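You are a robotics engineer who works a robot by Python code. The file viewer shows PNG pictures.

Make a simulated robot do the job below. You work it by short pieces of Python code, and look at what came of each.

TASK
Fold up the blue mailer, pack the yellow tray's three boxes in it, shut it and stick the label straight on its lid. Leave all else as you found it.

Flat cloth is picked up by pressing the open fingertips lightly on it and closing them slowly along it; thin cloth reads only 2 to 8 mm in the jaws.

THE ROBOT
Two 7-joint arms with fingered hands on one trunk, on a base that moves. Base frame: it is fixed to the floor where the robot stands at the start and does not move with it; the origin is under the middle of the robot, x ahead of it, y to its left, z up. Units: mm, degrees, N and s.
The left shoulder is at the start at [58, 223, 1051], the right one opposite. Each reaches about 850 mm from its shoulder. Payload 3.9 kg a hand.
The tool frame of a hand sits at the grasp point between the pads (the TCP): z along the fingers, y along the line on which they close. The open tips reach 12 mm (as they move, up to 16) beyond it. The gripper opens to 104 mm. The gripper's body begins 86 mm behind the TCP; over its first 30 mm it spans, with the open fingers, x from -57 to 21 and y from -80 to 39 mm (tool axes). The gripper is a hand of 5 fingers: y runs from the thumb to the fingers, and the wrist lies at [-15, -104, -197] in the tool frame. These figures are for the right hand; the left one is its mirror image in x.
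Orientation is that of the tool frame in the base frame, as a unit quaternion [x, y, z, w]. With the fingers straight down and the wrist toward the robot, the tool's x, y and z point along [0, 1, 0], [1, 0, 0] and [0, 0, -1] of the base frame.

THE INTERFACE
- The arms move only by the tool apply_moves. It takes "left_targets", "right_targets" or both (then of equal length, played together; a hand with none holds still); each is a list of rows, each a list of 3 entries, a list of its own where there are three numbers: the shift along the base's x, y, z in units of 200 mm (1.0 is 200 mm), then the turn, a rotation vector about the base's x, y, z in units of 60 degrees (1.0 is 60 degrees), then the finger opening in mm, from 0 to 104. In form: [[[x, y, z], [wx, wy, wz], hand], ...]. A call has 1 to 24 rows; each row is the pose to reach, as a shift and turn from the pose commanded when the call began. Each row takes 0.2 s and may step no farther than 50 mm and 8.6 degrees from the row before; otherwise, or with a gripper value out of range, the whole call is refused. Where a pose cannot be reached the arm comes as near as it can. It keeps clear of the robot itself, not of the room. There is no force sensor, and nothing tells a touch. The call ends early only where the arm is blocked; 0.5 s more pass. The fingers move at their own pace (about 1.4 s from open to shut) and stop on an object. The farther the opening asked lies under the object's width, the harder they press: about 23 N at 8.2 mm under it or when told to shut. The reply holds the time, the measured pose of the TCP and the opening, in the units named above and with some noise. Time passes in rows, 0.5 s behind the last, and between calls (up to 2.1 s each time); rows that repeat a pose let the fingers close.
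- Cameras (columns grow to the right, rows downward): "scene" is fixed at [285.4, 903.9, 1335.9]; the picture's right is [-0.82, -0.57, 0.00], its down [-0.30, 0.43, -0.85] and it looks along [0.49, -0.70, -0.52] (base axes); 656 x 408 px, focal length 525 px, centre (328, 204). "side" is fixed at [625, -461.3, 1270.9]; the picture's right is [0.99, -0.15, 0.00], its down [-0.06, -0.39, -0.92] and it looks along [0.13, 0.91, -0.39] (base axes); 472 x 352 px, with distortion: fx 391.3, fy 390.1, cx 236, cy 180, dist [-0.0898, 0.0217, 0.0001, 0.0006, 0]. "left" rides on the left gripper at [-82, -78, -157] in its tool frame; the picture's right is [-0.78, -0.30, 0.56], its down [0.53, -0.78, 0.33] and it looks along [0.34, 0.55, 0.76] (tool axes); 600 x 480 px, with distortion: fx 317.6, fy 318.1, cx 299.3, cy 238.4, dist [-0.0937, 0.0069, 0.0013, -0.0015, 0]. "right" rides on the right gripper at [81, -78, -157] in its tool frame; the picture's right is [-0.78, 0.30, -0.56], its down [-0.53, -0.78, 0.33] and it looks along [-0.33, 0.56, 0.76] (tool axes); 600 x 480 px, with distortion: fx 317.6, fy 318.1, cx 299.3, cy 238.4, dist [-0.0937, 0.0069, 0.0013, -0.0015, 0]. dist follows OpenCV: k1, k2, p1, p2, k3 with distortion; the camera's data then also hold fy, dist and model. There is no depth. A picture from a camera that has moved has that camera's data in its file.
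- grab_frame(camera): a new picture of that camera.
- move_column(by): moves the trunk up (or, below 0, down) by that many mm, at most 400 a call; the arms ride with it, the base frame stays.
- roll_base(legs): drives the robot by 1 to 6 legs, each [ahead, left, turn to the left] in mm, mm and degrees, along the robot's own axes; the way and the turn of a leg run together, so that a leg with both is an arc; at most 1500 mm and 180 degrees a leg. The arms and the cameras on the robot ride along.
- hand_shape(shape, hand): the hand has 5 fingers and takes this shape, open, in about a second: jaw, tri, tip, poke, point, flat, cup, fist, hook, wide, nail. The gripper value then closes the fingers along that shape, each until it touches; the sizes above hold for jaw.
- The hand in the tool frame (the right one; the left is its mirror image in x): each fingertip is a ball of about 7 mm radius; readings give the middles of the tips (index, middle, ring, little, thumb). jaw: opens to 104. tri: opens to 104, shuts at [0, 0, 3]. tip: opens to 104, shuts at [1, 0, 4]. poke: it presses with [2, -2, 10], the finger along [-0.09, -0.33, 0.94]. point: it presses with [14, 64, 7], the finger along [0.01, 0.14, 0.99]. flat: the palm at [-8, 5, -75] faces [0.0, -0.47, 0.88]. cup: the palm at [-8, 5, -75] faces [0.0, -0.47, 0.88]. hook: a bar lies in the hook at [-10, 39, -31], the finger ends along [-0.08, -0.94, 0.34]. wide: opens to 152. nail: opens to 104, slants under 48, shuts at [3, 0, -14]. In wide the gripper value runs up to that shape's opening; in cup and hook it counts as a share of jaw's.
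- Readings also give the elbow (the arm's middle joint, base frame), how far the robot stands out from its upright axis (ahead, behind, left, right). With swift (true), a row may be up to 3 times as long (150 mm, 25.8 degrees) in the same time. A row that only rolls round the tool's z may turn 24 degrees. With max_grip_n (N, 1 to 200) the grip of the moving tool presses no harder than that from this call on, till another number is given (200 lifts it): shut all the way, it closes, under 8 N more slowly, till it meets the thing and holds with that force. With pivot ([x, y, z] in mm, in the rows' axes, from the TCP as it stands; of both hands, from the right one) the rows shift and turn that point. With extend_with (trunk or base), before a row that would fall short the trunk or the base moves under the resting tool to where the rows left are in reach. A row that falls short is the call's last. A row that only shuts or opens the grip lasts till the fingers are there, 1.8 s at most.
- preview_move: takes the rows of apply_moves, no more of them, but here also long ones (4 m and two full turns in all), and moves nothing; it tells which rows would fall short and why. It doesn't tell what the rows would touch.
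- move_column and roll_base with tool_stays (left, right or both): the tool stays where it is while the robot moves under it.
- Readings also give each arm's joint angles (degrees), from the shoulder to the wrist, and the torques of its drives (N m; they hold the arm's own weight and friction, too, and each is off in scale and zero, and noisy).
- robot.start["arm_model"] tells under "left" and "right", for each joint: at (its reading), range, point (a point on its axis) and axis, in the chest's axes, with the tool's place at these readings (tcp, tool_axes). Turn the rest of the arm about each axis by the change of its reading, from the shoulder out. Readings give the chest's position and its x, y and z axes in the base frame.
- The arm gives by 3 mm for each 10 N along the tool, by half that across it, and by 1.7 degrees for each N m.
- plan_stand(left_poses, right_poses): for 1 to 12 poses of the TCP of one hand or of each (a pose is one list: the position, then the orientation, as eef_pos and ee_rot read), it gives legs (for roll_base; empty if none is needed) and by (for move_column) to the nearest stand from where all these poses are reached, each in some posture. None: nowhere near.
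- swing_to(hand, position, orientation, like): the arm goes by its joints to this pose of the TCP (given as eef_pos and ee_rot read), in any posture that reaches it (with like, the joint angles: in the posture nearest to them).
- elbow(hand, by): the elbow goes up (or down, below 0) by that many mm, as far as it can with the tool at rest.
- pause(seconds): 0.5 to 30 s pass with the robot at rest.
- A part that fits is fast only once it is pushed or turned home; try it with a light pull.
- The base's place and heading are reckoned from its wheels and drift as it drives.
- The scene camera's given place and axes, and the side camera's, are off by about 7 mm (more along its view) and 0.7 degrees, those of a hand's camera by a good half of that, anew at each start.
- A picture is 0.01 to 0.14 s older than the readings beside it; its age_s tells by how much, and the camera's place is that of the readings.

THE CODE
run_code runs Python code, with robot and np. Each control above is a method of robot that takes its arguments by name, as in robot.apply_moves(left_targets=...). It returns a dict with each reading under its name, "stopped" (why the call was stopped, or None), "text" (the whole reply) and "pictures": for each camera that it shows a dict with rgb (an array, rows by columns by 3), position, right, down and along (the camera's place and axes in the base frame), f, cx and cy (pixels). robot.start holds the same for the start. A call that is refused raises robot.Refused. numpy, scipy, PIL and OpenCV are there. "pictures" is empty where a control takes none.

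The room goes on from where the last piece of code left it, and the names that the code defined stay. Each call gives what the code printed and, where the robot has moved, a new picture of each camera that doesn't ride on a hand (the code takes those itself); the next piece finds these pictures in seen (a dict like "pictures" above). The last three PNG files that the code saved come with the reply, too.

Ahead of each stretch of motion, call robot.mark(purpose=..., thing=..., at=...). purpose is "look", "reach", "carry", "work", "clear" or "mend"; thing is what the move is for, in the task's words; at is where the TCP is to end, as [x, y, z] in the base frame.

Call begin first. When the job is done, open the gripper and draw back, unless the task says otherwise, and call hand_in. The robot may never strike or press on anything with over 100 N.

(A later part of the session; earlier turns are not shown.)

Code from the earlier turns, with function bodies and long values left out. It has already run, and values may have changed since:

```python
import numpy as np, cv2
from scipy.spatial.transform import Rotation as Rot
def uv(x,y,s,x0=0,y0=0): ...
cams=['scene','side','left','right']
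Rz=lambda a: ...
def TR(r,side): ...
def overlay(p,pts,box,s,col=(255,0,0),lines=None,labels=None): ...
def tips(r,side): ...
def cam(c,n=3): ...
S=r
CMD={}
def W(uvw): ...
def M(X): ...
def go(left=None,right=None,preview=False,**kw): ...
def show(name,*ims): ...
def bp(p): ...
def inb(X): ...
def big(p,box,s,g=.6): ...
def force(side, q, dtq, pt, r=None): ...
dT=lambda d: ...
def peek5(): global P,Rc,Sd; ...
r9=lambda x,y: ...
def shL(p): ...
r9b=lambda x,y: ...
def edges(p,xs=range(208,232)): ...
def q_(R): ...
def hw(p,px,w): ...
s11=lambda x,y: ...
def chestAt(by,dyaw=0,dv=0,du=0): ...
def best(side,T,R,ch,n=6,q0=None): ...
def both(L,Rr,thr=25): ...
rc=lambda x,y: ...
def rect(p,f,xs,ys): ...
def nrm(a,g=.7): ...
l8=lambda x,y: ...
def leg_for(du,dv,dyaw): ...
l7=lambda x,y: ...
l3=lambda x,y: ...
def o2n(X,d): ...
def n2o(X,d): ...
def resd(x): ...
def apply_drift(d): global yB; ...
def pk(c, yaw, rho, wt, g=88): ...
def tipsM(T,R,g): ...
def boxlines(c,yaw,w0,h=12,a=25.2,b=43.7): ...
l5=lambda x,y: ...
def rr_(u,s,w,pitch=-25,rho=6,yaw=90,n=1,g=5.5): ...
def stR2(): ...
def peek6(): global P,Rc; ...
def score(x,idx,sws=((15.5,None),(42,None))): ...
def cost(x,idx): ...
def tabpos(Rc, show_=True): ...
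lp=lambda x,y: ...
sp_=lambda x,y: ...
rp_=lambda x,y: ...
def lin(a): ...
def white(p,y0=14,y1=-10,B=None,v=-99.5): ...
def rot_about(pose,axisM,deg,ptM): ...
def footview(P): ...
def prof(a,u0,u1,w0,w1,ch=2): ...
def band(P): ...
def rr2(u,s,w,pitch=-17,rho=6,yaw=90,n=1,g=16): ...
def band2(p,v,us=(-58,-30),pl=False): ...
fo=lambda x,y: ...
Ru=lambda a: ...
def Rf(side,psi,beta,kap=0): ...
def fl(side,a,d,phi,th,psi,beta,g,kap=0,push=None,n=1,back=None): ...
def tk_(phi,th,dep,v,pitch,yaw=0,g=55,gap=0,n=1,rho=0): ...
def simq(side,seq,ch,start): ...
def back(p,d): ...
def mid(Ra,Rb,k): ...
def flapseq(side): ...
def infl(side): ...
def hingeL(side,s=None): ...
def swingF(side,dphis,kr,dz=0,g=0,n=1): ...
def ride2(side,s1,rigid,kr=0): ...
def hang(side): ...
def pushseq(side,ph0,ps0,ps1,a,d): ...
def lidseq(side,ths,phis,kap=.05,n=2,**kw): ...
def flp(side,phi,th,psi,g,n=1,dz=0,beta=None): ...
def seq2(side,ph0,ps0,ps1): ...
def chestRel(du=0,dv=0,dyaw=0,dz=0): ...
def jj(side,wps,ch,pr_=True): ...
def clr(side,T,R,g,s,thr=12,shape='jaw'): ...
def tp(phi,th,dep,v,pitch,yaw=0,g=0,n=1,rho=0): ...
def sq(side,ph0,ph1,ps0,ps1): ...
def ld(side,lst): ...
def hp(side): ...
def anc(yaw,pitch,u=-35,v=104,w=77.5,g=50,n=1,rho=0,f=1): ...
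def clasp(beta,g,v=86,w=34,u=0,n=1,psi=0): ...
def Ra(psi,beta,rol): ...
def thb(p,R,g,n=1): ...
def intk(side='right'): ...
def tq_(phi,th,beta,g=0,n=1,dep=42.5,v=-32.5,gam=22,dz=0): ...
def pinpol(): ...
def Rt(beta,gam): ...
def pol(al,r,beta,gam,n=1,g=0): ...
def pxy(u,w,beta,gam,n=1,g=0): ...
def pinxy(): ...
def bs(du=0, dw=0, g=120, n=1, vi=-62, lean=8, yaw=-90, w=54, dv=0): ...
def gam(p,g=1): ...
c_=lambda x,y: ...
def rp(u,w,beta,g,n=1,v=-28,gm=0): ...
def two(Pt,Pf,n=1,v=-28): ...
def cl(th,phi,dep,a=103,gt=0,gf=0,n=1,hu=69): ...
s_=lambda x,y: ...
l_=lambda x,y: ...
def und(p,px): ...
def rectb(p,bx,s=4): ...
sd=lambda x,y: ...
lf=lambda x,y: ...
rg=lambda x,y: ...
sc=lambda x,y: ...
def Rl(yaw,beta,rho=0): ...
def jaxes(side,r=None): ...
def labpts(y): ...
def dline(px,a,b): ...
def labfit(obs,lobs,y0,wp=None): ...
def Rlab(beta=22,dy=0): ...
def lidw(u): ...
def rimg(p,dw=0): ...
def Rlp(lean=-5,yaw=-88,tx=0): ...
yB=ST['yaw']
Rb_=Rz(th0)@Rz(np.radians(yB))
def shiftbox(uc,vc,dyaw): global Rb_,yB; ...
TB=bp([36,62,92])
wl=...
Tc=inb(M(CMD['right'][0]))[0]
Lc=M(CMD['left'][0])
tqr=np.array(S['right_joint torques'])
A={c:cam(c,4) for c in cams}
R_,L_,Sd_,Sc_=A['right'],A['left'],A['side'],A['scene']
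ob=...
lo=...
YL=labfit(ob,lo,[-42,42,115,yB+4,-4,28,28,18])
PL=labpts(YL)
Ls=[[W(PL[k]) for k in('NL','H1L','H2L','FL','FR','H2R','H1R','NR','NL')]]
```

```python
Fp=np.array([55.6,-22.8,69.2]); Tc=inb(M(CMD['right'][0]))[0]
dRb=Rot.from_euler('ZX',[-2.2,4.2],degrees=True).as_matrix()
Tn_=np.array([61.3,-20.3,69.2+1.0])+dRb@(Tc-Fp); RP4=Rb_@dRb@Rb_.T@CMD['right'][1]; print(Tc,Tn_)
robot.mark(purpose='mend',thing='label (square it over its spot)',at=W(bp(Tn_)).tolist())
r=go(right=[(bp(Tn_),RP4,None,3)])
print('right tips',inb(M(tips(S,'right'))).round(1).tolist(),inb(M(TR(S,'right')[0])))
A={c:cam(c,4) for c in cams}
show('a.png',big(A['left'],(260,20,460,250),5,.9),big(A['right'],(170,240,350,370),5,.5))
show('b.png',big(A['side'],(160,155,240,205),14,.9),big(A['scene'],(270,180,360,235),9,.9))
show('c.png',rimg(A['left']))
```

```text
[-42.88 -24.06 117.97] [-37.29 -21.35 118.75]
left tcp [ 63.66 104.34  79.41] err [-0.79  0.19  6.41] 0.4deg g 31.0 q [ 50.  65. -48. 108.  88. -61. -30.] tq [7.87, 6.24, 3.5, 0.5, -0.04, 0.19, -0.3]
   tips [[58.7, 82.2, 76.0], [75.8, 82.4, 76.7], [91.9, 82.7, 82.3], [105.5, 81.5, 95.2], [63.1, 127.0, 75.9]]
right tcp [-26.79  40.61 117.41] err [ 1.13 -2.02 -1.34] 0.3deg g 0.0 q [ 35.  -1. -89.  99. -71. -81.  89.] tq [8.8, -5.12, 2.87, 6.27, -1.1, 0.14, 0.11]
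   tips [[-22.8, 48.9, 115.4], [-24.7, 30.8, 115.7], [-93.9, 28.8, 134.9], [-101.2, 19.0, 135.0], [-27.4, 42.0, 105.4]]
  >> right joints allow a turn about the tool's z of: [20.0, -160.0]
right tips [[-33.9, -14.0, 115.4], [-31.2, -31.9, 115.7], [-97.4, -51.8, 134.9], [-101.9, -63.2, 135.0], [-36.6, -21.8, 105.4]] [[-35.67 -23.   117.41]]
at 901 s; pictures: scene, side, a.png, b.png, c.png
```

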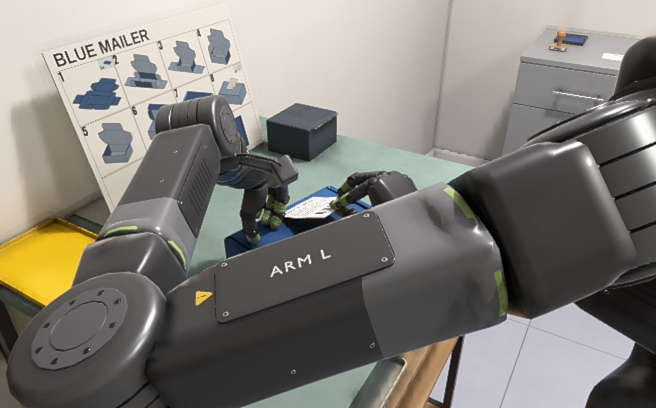

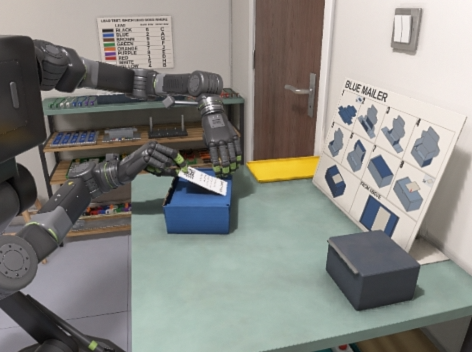

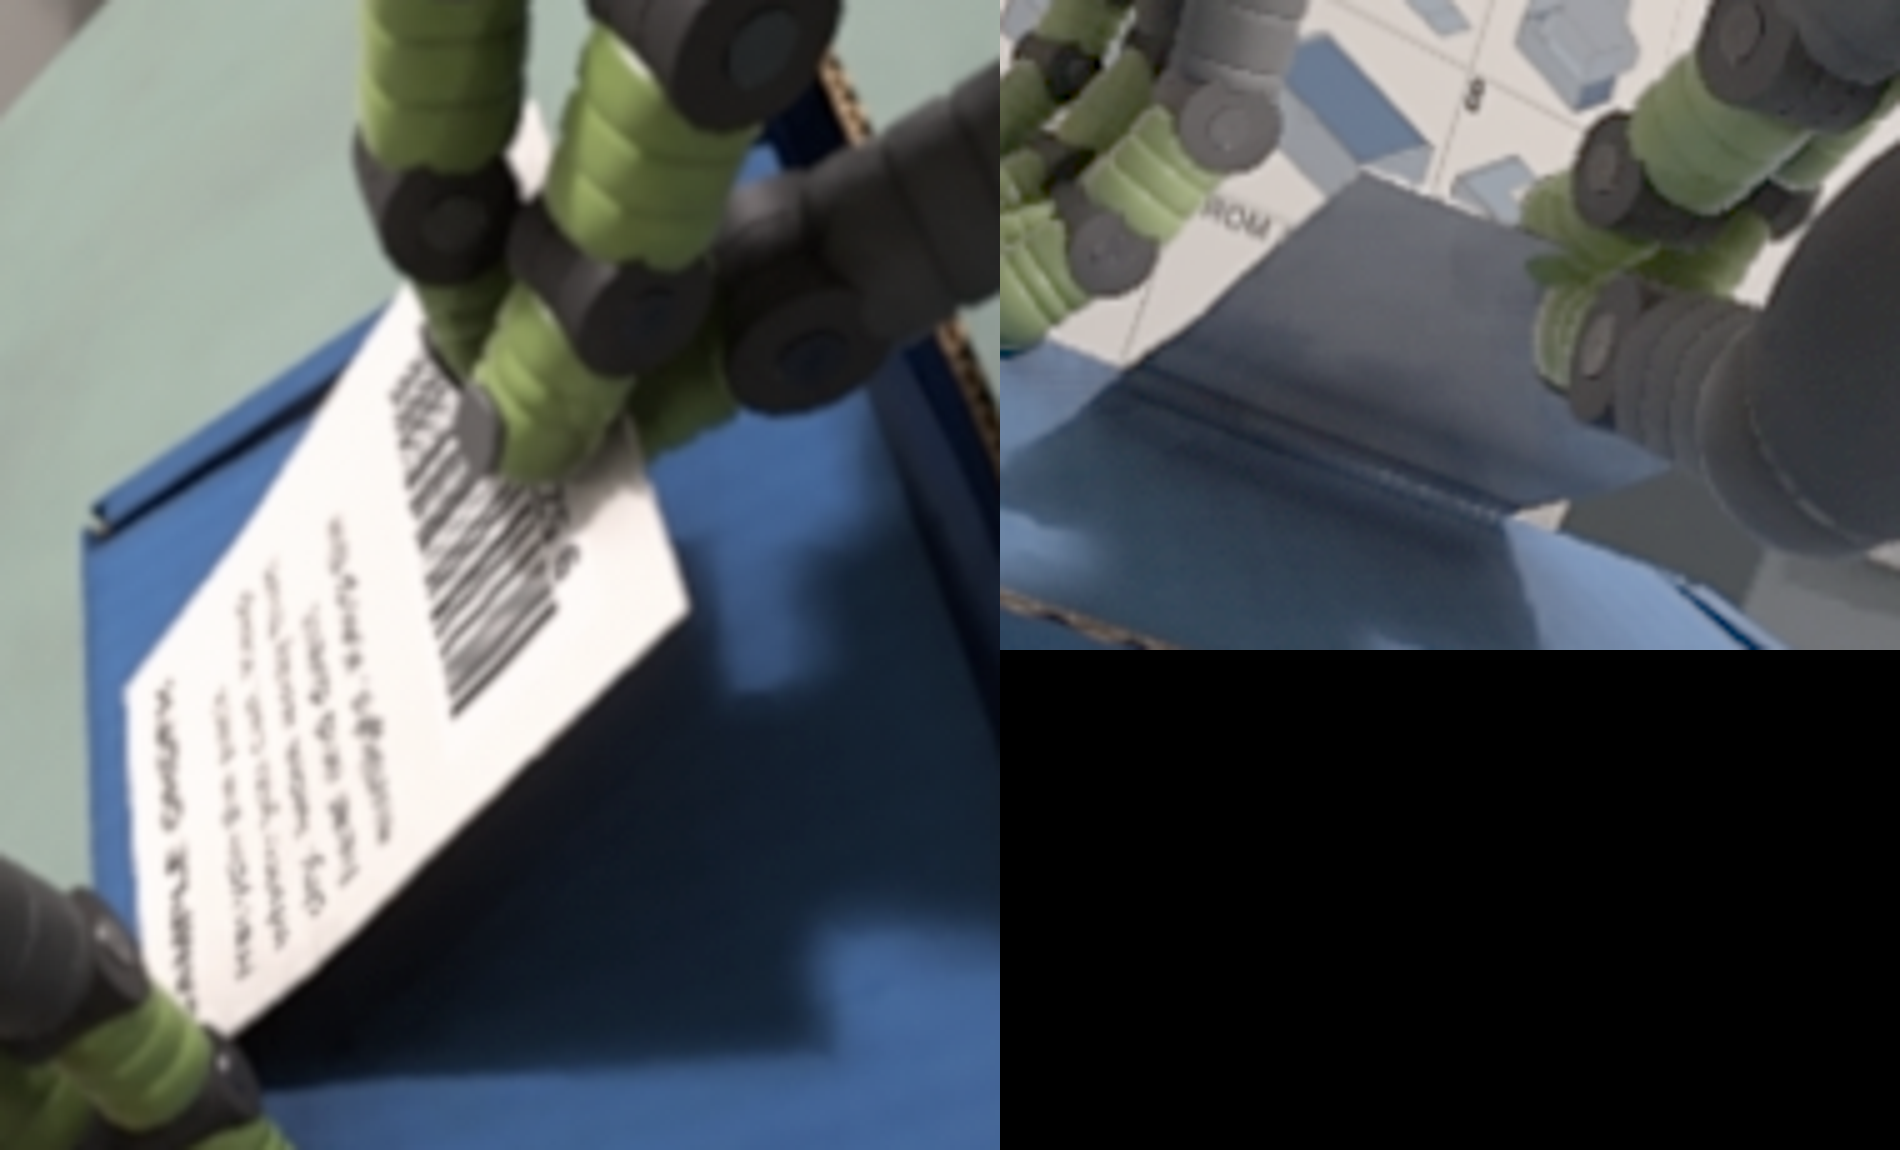

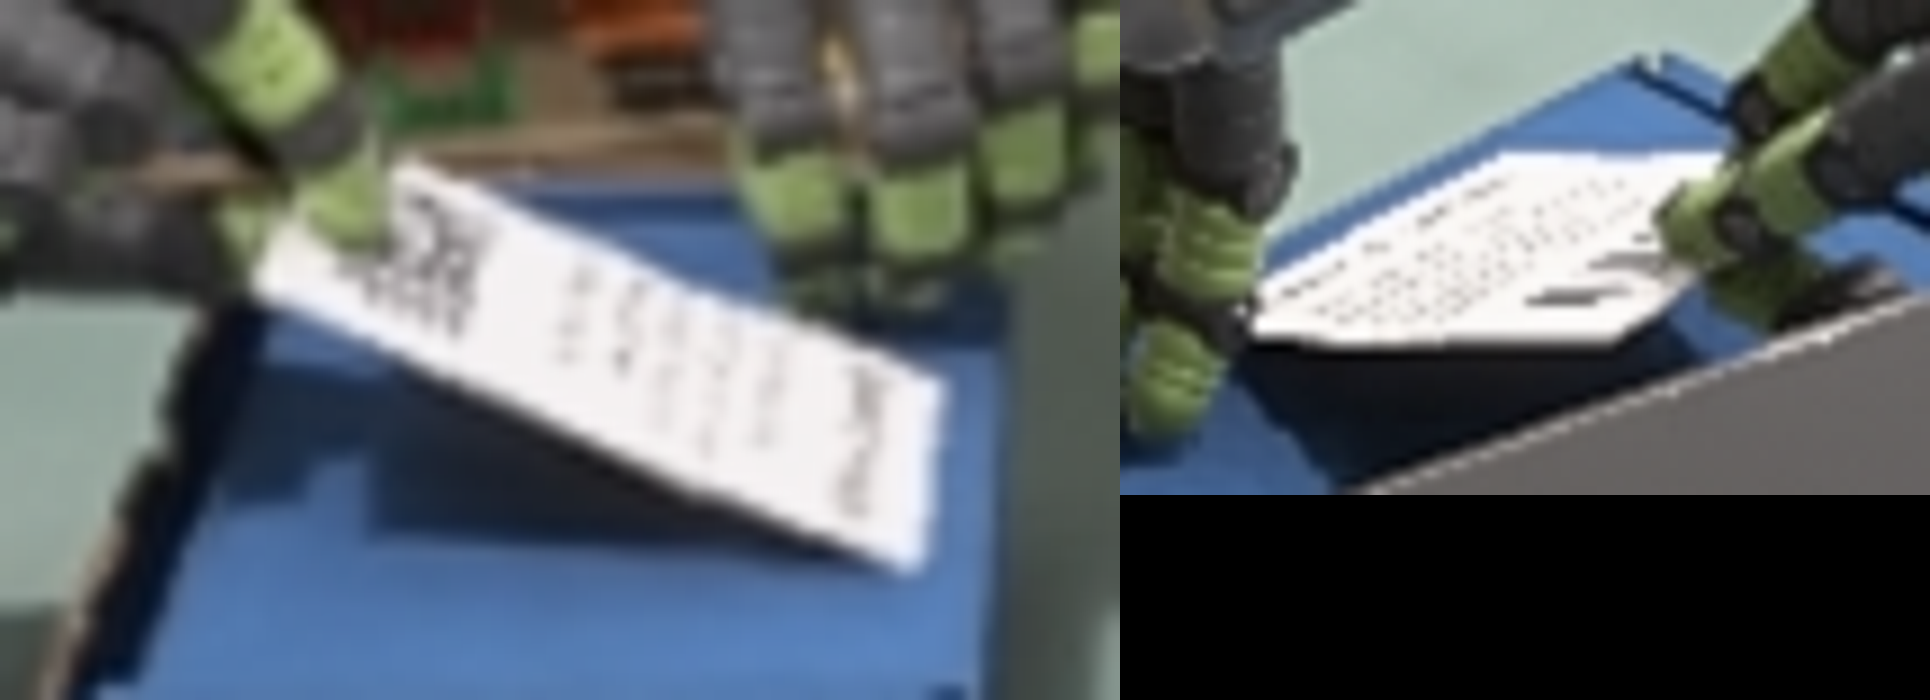

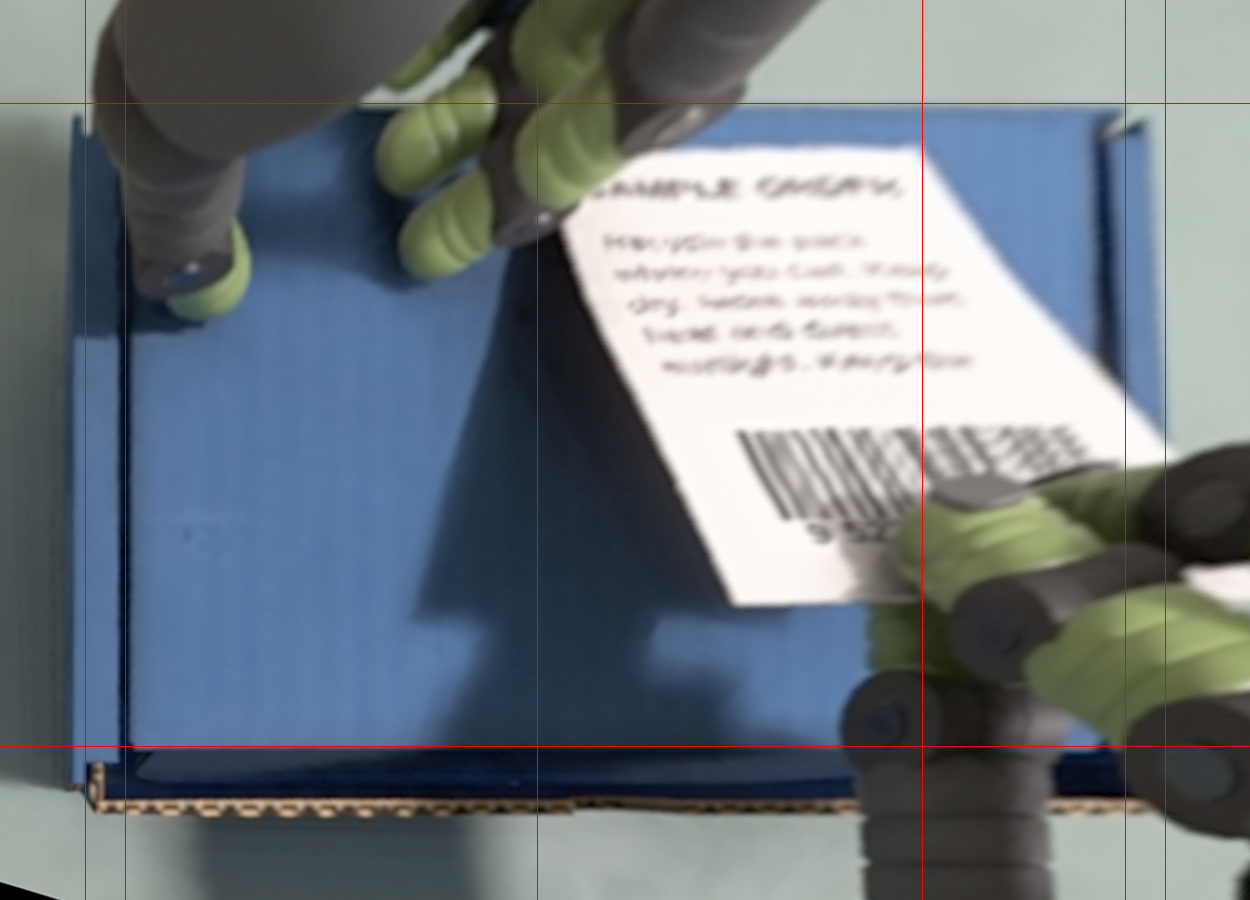

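```python
Tc=inb(M(CMD['right'][0]))[0]; Tm=inb(M(TR(S,'right')[0]))[0]; off=np.array([-.8,1.0,.4])
RP5=Rz(np.radians(-.4))@CMD['right'][1]
arc=[(-38.0,112),(-40.2,106.5),(-42.0,101),(-43.3,96),(-44.1,91)]
wr=[(bp(np.array([u_,-21.9,w_])+off),RP5,None) for u_,w_ in arc]
robot.mark(purpose='carry',thing='label (lay it on the lid)',at=W(wr[-1][0]).tolist())
r=go(right=wr)
print('right tips',inb(M(tips(S,'right'))).round(1).tolist(),inb(M(TR(S,'right')[0])))
A={c:cam(c,4) for c in cams}
show('a.png',big(A['left'],(260,20,460,250),5,.9),big(A['right'],(170,240,350,370),5,.5))
show('b.png',big(A['side'],(160,155,240,205),14,.9),big(A['scene'],(270,180,360,235),9,.9))
show('c.png',rimg(A['left']))
```

```text
left tcp [ 63.68 104.54  79.71] err [-0.77  0.39  6.71] 0.5deg g 29.4 q [ 50.  65. -48. 108.  88. -61. -30.] tq [7.65, 5.87, 3.32, 0.4, -0.05, 0.16, -0.25]
   tips [[58.8, 82.4, 76.2], [75.9, 82.6, 76.9], [91.9, 82.9, 82.5], [105.6, 81.6, 95.4], [63.1, 127.2, 76.3]]
right tcp [-36.52  44.25  90.61] err [-1.36 -0.78 -0.79] 0.2deg g 0.0 q [ 33.  -1. -90.  96. -74. -82.  93.] tq [7.88, -5.19, 2.84, 6.46, -1.1, 0.21, 0.15]
   tips [[-33.0, 49.9, 90.6], [-34.5, 34.5, 88.9], [-103.6, 32.5, 108.3], [-110.9, 22.7, 108.4], [-37.1, 45.8, 81.1]]
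  >> right joints allow a turn about the tool's z of: [20.0, -160.0]
right tips [[-44.1, -15.6, 90.6], [-41.5, -30.9, 88.9], [-107.8, -50.7, 108.3], [-112.3, -62.1, 108.4], [-47.0, -20.7, 81.1]] [[-46.01 -22.    90.61]]
at 903 s; pictures: scene, side, a.png, b.png, c.png
```

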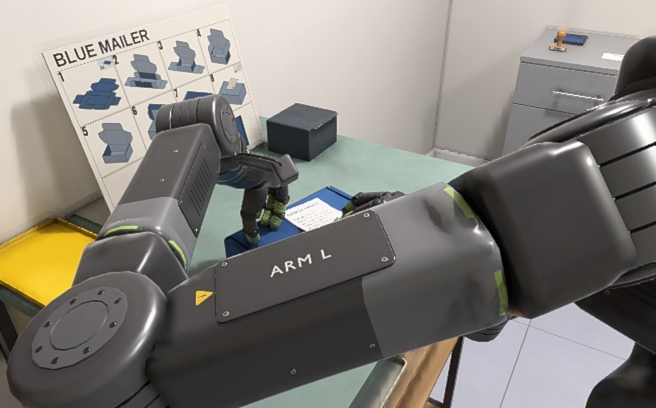

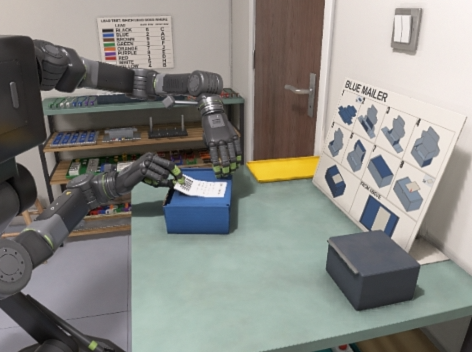

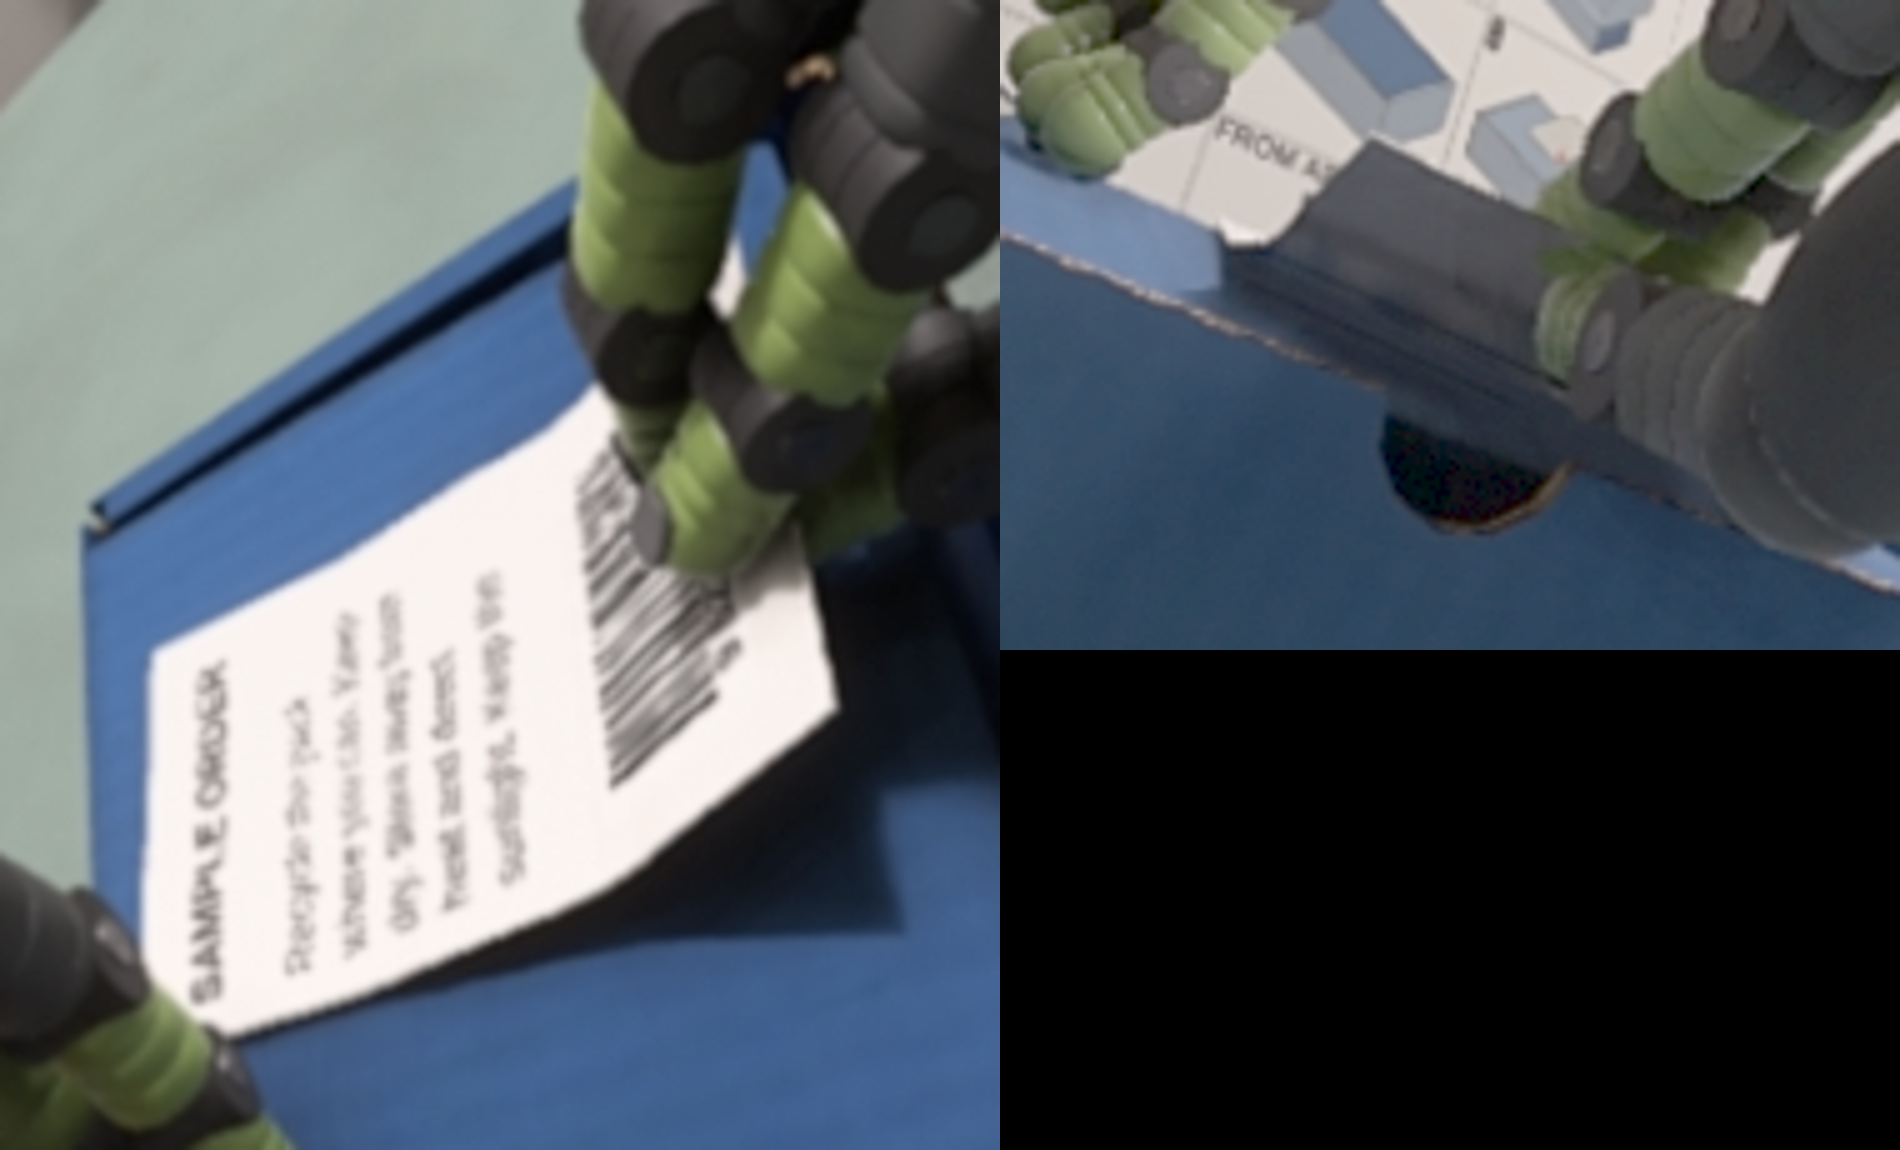

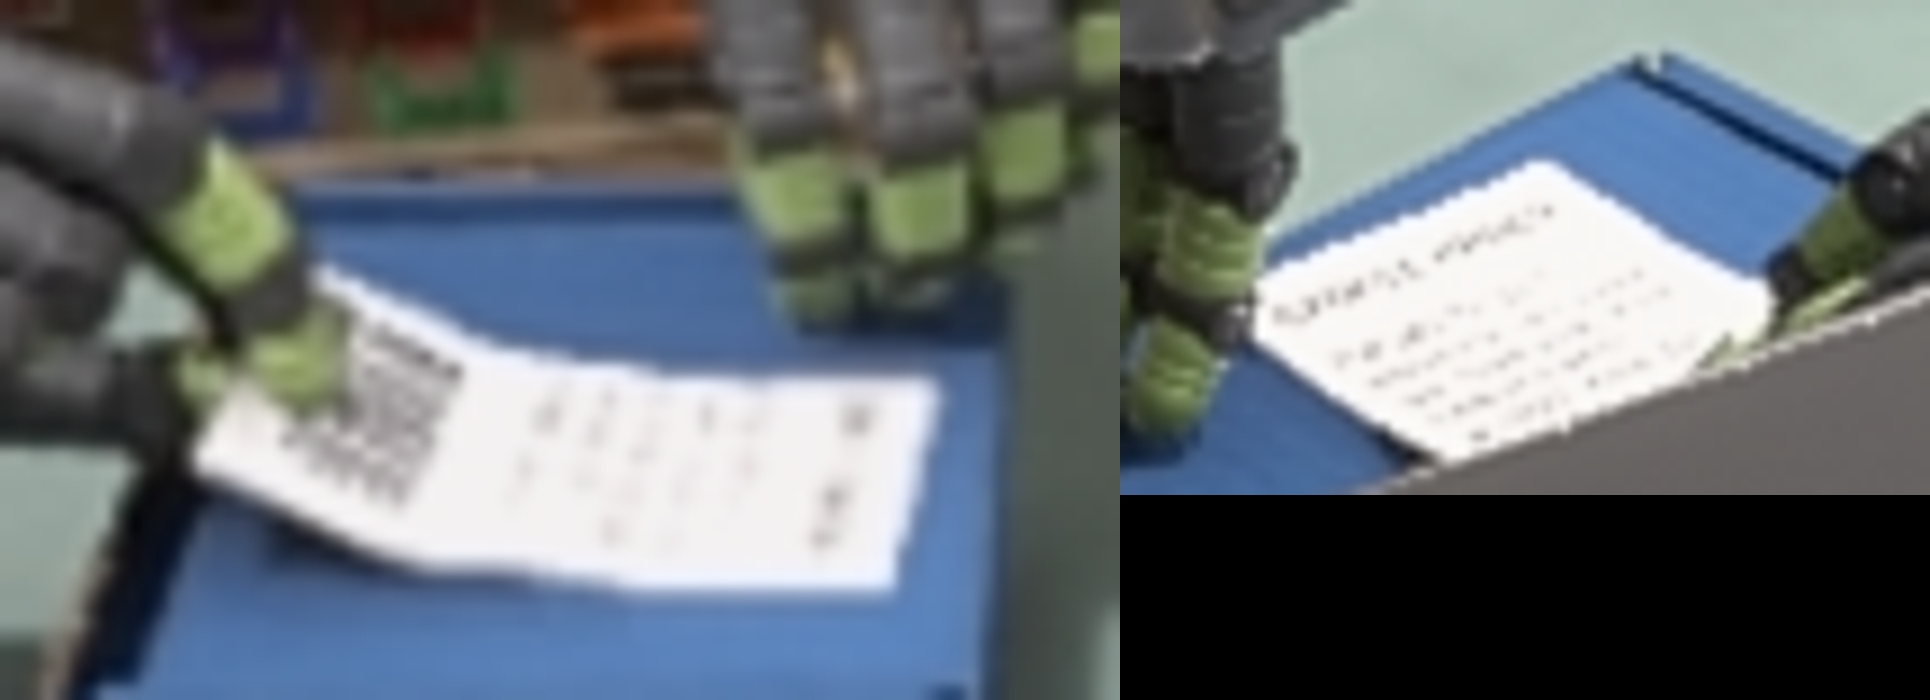

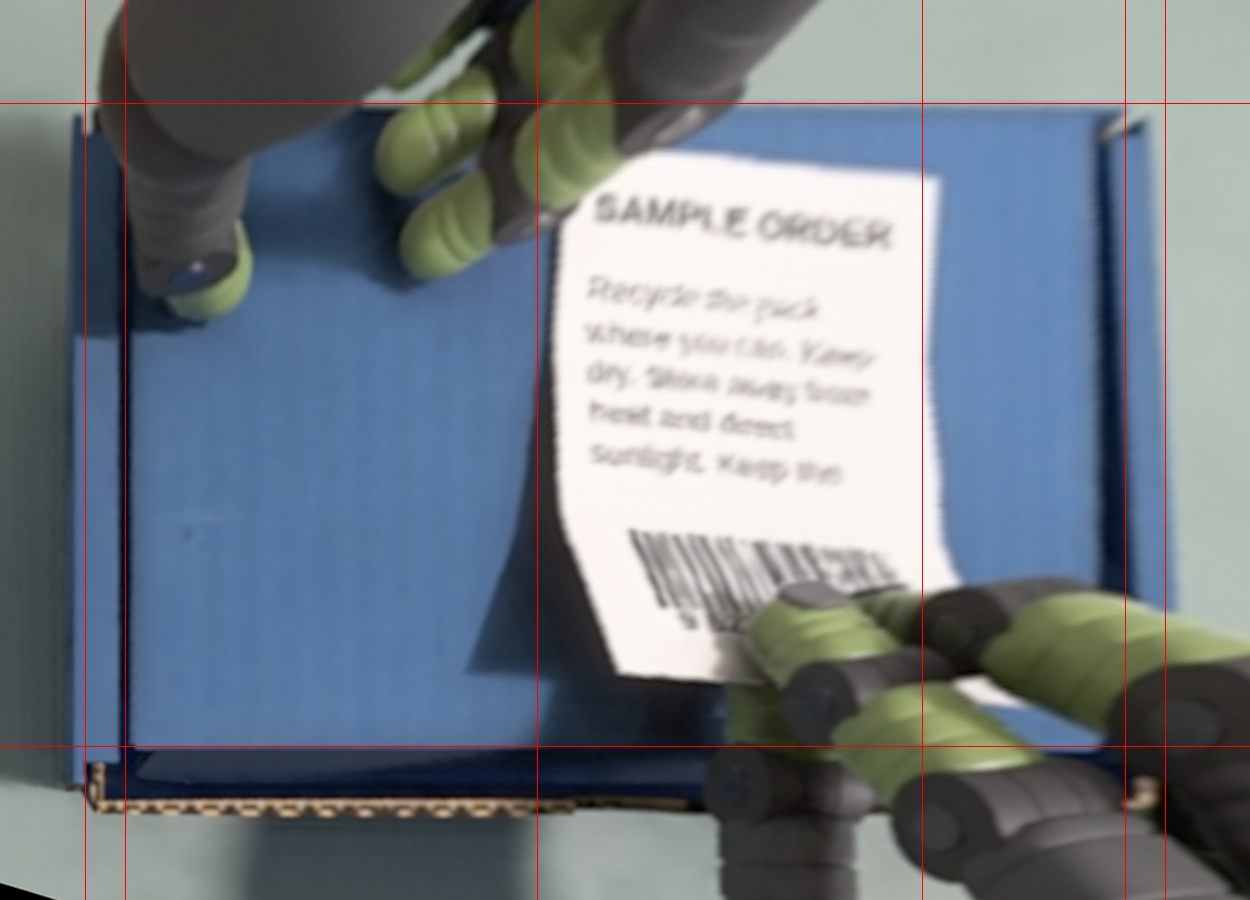

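```python
R_,L_,Sd_,Sc_=A['right'],A['left'],A['side'],A['scene']
ob=[(L_,uv(840,710,5,260,20),'NL',1),(L_,uv(152,652,5,260,20),'FR',1),(L_,uv(612,888,5,260,20),'H1L',.4),(L_,uv(540,432,5,260,20),'H1R',.4),
(Sd_,uv(188,465,14,160,155),'NR',1),(Sd_,uv(895,592,14,160,155),'FR',1),(Sd_,uv(940,378,14,160,155),'FL',1),(Sd_,uv(410,568,14,160,155),'H1R',.4),
(R_,uv(372,140,5,170,240),'NL',.7)]
lo=[(L_,uv(230,1038,5,260,20),'H2L','FL'),(L_,uv(140,940,5,260,20),'FL','FR'),(L_,uv(598,385,5,260,20),'NR','H1R'),(L_,uv(325,560,5,260,20),'H2R','FR'),(L_,uv(803,540,5,260,20),'NL','NR'),(L_,uv(400,980,5,260,20),'H1L','H2L'),(R_,uv(540,215,5,170,240),'NL','NR')]
YL=labfit(ob,lo,[-42,46,90,yB-4,1,28,5,0]); PL=labpts(YL); print({k:inb(v)[0].round(1).tolist() for k,v in PL.items()})
print(S['right_fingertips'])
```

```text
[-41.4  47.9  88.3 -17.2   2.7  29.    2.8  -1.7] [ 0.1 -1.  -0.   0.   0.5  0.3  1.4 -0.2  1.4 -0.7  0.2 -0.5  0.3 -0.3  0.3 -0.1 -3.  -1.4  0.5  0.6  1.  -0.7 -0.3  0.7  1.9  0.   0.  -0.   0.   0.   0.  -0.  -0. ]
{'N': [-51.6, -19.8, 88.3], 'NL': [-49.3, 18.6, 89.9], 'NR': [-53.9, -58.1, 86.8], 'H1': [-18.3, -21.0, 69.8], 'H1L': [-16.0, 17.4, 71.4], 'H1R': [-20.6, -59.4, 68.3], 'H2': [19.7, -23.2, 68.0], 'H2L': [22.1, 15.2, 69.6], 'H2R': [17.4, -61.6, 66.4], 'F': [57.8, -25.6, 69.1], 'FL': [60.1, 12.8, 70.7], 'FR': [55.4, -64.0, 67.5]}
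[[6.3, 0.1, 2.1], [-9.1, 1.0, 4.3], [-25.6, -3.9, -65.4], [-36.8, -4.4, -70.3], [0.3, -9.3, 2.7]]
at 903 s; pictures: none, as the robot has not moved
```

```python
Fp=np.array([57.8,-25.6,69.1]); Tc=inb(M(CMD['right'][0]))[0]
dRb=Rot.from_euler('ZX',[3.5,-2.4],degrees=True).as_matrix()
Tn_=np.array([60.0,-20.6,69.1])+dRb@(Tc-Fp)+[1.4,0,7]; RP6=Rb_@dRb@Rb_.T@CMD['right'][1]; print(Tc,Tn_)
Lc=inb(M(CMD['left'][0]))[0]; TPn=bp([37,-20,92])
wr=[(bp(Tc+[.8,0,5]),None,None),(bp(Tn_),RP6,None,3)]
wl=[(None,None,None),(bp(Lc+[0,0,12]),None,None),(bp(Lc+[0,-12,24]),None,None),(TPn+[0,12,4],None,None,2),(TPn,None,None)]
robot.mark(purpose='mend',thing='label (square it over its spot)',at=W(bp(Tn_)).tolist())
r=go(right=wr,left=wl,max_grip_n=6)
print('right tips',S['right_fingertips'],inb(M(TR(S,'right')[0])),'left',inb(M(tips(S,'left'))).round(1).tolist())
A={c:cam(c,4) for c in cams}
show('a.png',big(A['left'],(270,130,520,380),4,.9),big(A['right'],(170,240,350,370),5,.5))
show('b.png',big(A['side'],(160,155,240,205),14,.9),big(A['scene'],(270,180,360,235),9,.9))
show('c.png',rimg(A['left']))
```

```text
[-44.9 -20.9  91.4] [-41.45 -21.25  98.18]
left tcp [42.4  23.46 90.61] err [-1.78 -1.23 -1.39] 0.1deg g 29.7 q [ 56.  54. -52. 109.  78. -65. -17.] tq [13.92, 4.76, 7.28, 2.46, 0.25, 1.0, -0.22]
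   tips [[37.5, 1.3, 87.2], [54.6, 1.5, 87.9], [70.7, 1.9, 93.4], [84.4, 0.6, 106.2], [41.8, 46.1, 87.1]]
right tcp [-32.87  43.54  97.61] err [-0.95 -0.26 -0.57] 0.4deg g 0.0 q [ 35.   1. -91.  98. -72. -79.  92.] tq [8.27, -4.03, 3.64, 6.51, -1.02, -0.04, 0.12]
   tips [[-27.0, 50.6, 97.6], [-30.3, 33.8, 96.3], [-99.1, 28.9, 116.2], [-105.9, 18.7, 116.7], [-33.6, 44.7, 88.0]]
  >> left joints allow a turn about the tool's z of: [170.0, -160.0]
  >> right joints allow a turn about the tool's z of: [30.0, -150.0]
right tips [[8.0, 1.1, 4.3], [-9.1, 1.0, 4.3], [-25.6, -3.9, -65.4], [-36.8, -4.4, -70.3], [0.3, -9.3, 2.7]] [[-42.3  -21.75  97.61]] left [[36.6, -44.3, 87.2], [53.0, -39.7, 87.9], [68.5, -35.2, 93.4], [82.1, -32.8, 106.2], [29.1, 0.0, 87.1]]
at 905 s; pictures: scene, side, a.png, b.png, c.png
```

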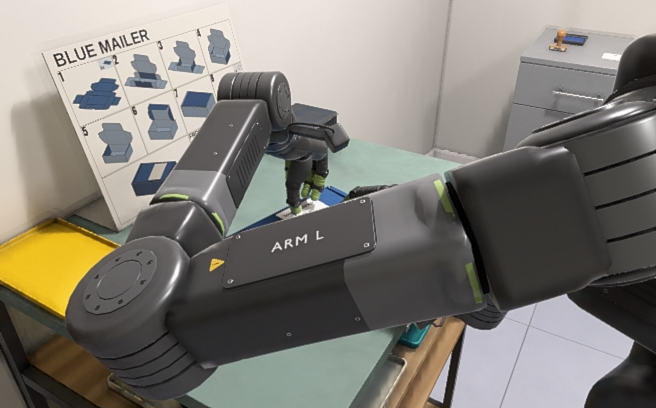

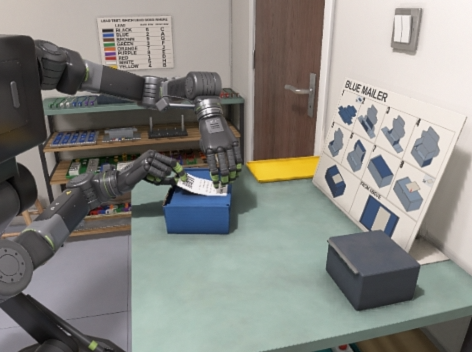

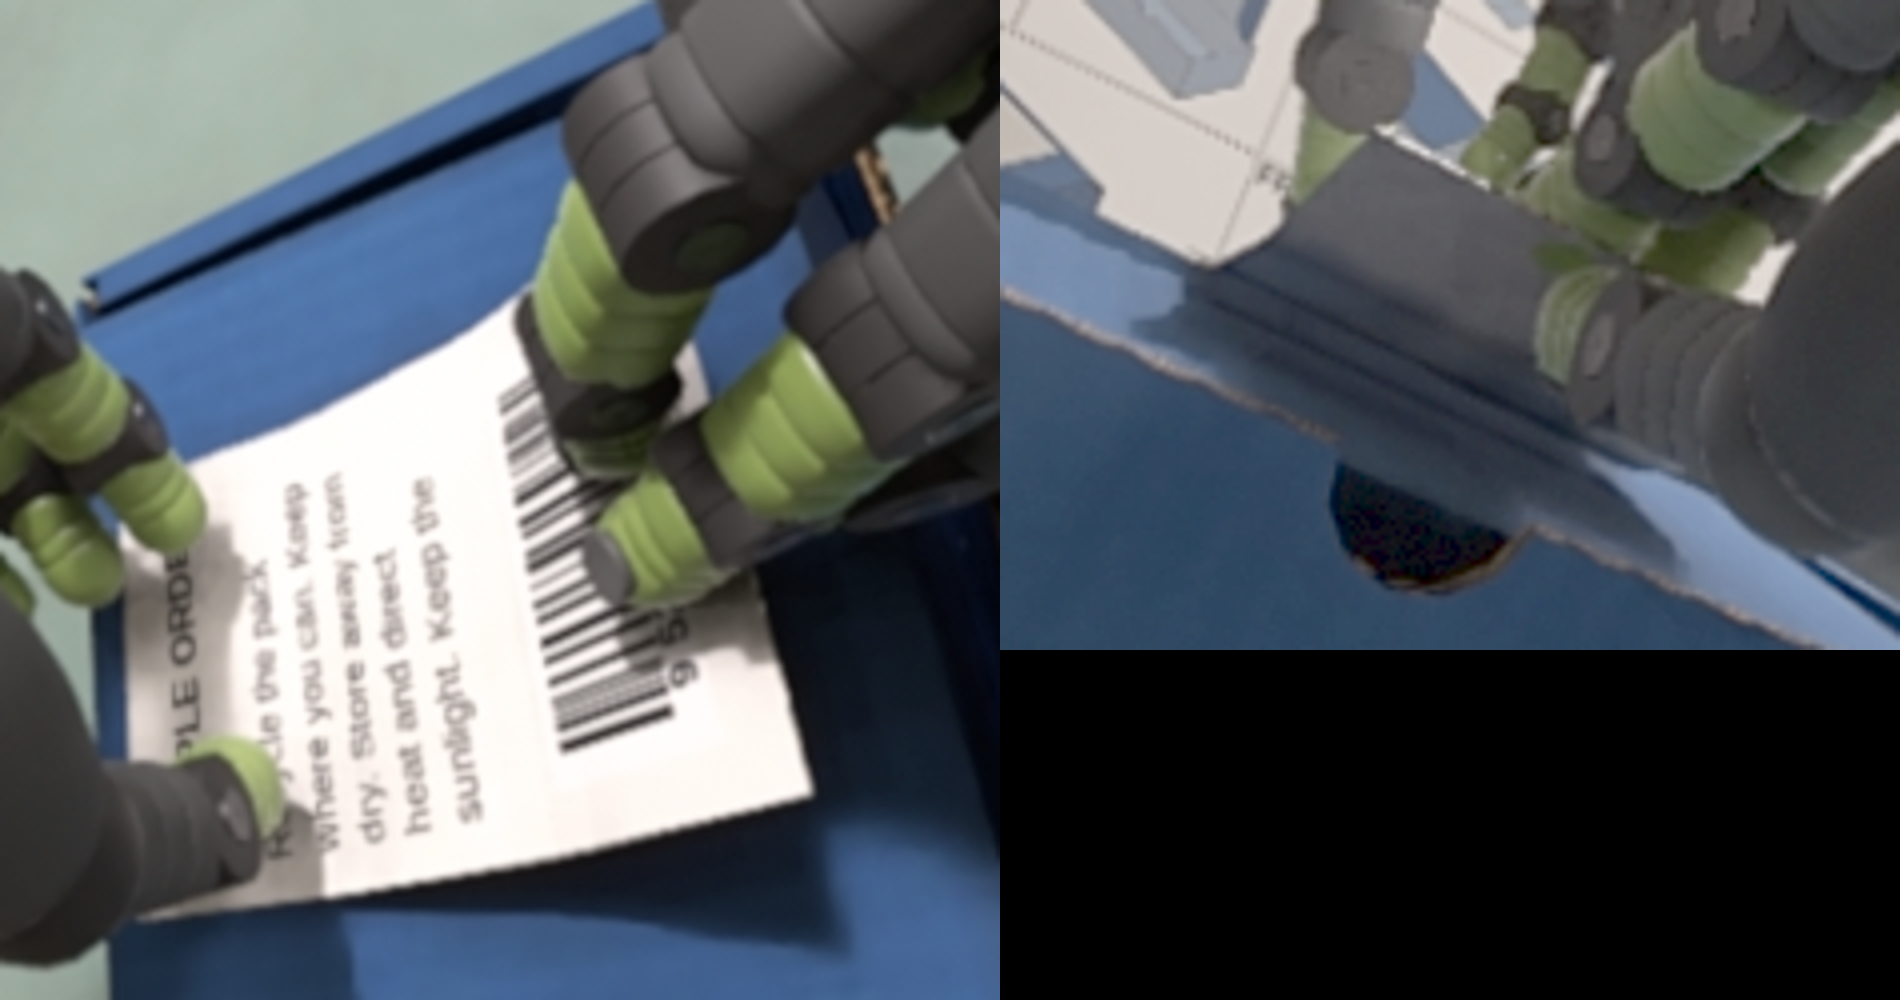

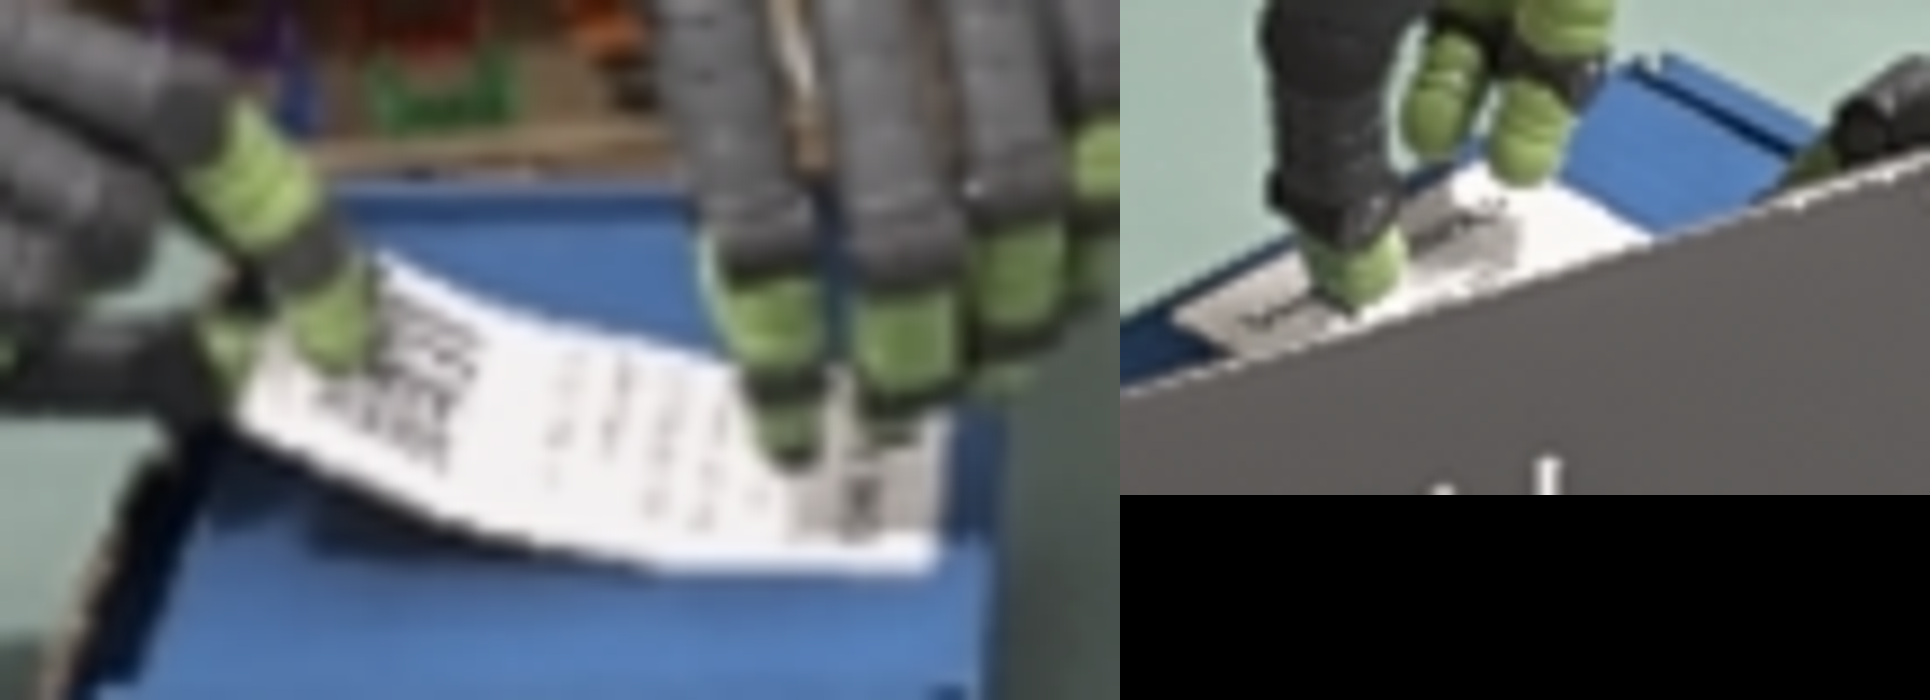

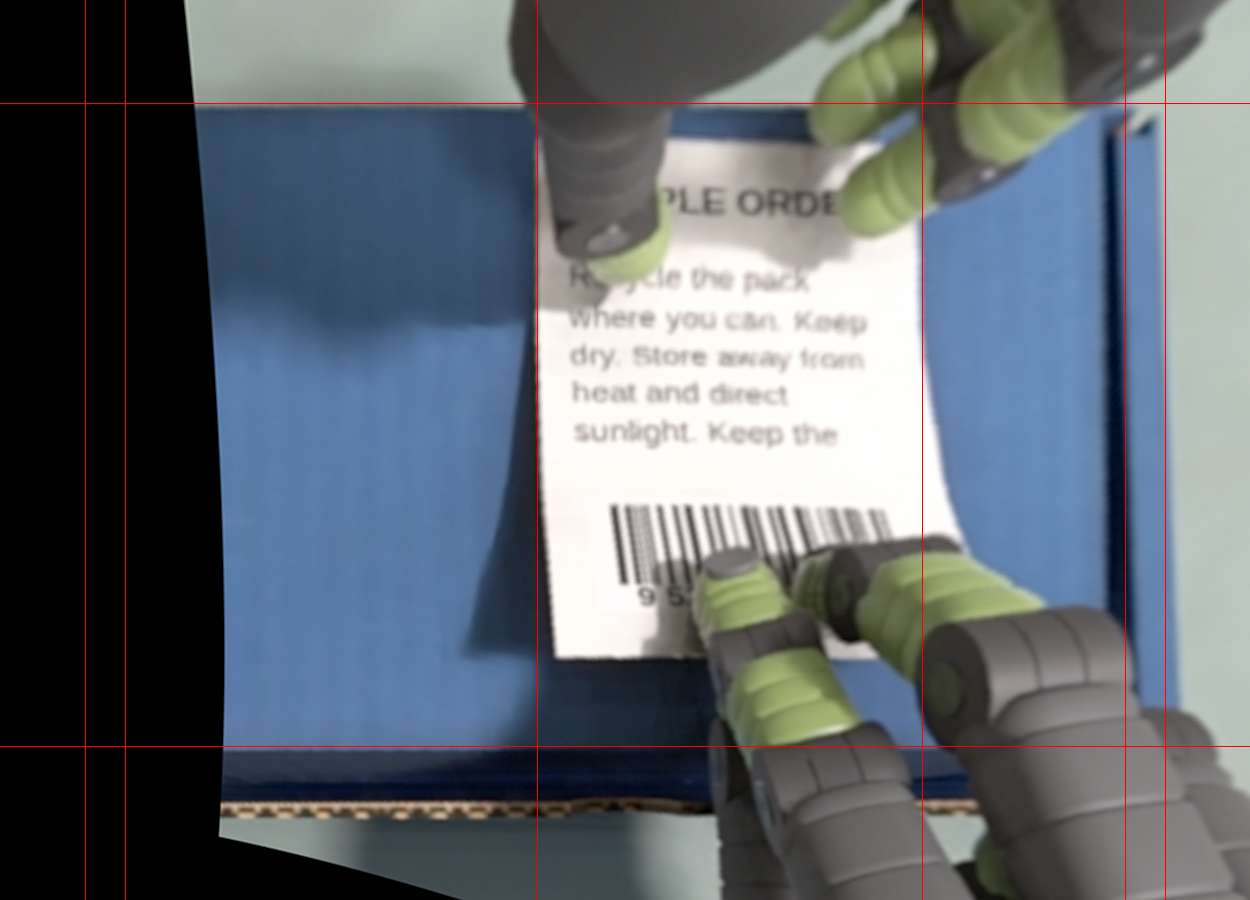

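```python
tq0=np.array(S['left_joint torques'])
robot.mark(purpose='work',thing='label (press its far part onto the lid)',at=W(TPn-[0,0,18]).tolist())
r=go(left=[(TPn-[0,0,7],None,None),(TPn-[0,0,12],None,None),(TPn-[0,0,15],None,None),(TPn-[0,0,18],None,None)])
print(force('left',S['left_joint angles'],np.array(S['left_joint torques'])-tq0,[0,0,0]))
A1={c:cam(c,3) for c in ('left','side')}
tqr=np.array(S['right_joint torques'])
robot.mark(purpose='clear',thing='label',at=CMD['right'][0].tolist())
t_=S['time_s']; r=go(right=[(None,None,22)]); print('dt',S['time_s']-t_)
print('right tips',S['right_fingertips'],inb(M(tips(S,'right'))).round(1).tolist(),'left',inb(M(tips(S,'left'))).round(1).tolist())
A={c:cam(c,4) for c in cams}
show('a.png',big(A['left'],(270,130,520,380),4,.9),big(A['right'],(170,240,350,370),5,.5))
show('b.png',big(A1['side'],(160,155,240,205),12,.9),big(A['side'],(160,155,240,205),12,.9))
show('c.png',rimg(A['left']))
```

```text
left tcp [43.05 22.9  79.71] err [-1.13 -1.79  5.71] 0.2deg g 30.7 q [ 55.  53. -53. 108.  77. -64. -18.] tq [9.56, 3.31, 3.01, 0.4, -0.16, 0.12, -0.29]
   tips [[38.1, 0.7, 76.3], [55.2, 0.9, 77.0], [71.3, 1.3, 82.5], [85.0, 0.0, 95.4], [43.0, 46.9, 76.0]]
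right tcp [-33.03  43.95  97.41] err [-1.11  0.15 -0.77] 0.5deg g 0.0 q [ 35.   1. -91.  98. -72. -79.  92.] tq [8.47, -4.89, 2.81, 6.38, -1.2, 0.04, 0.17]
   tips [[-27.2, 51.0, 97.4], [-30.5, 34.2, 96.1], [-99.3, 29.5, 116.0], [-106.2, 19.4, 116.5], [-33.7, 45.1, 87.8]]
  >> left joints allow a turn about the tool's z of: [170.0, -100.0]
(array([-1.5,  3.6, 12.5]), array([ 0.5, -0.6, -0.1, -0.5,  0. , -0.3,  0. ]))
left tcp [42.89 23.31 79.71] err [-1.29 -1.37  5.71] 0.2deg g 29.5 q [ 55.  53. -53. 108.  77. -64. -18.] tq [9.8, 4.31, 3.35, 0.09, -0.19, 0.5, -0.34]
   tips [[38.0, 1.2, 76.3], [55.1, 1.4, 77.0], [71.1, 1.7, 82.5], [84.8, 0.5, 95.4], [42.3, 46.4, 75.7]]
right tcp [-32.4   43.1  100.71] err [-0.48 -0.7   2.53] 0.8deg g 27.1 q [ 35.   1. -91.  98. -72. -79.  92.] tq [6.42, -3.25, 1.81, 6.27, -0.49, 0.23, 0.13]
   tips [[-20.2, 49.5, 116.7], [-24.3, 31.0, 115.4], [-91.7, 28.3, 112.9], [-99.7, 16.8, 113.6], [-37.5, 45.7, 77.1]]
  >> right joints allow a turn about the tool's z of: [30.0, -150.0]
dt 1.6999999999999318
right tips [[9.8, 18.2, 4.4], [-9.2, 18.1, 4.0], [-25.2, -7.1, -56.6], [-37.9, -7.6, -62.4], [-0.2, -24.0, 3.5]] [[-31.6, -12.7, 116.7], [-30.8, -31.7, 115.4], [-95.2, -51.8, 112.9], [-99.9, -64.9, 113.6], [-47.3, -20.9, 77.1]] left [[37.1, -44.3, 76.3], [53.6, -39.7, 77.0], [69.0, -35.2, 82.5], [82.5, -32.9, 95.4], [29.6, 0.5, 75.7]]
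at 908 s; pictures: scene, side, a.png, b.png, c.png
```

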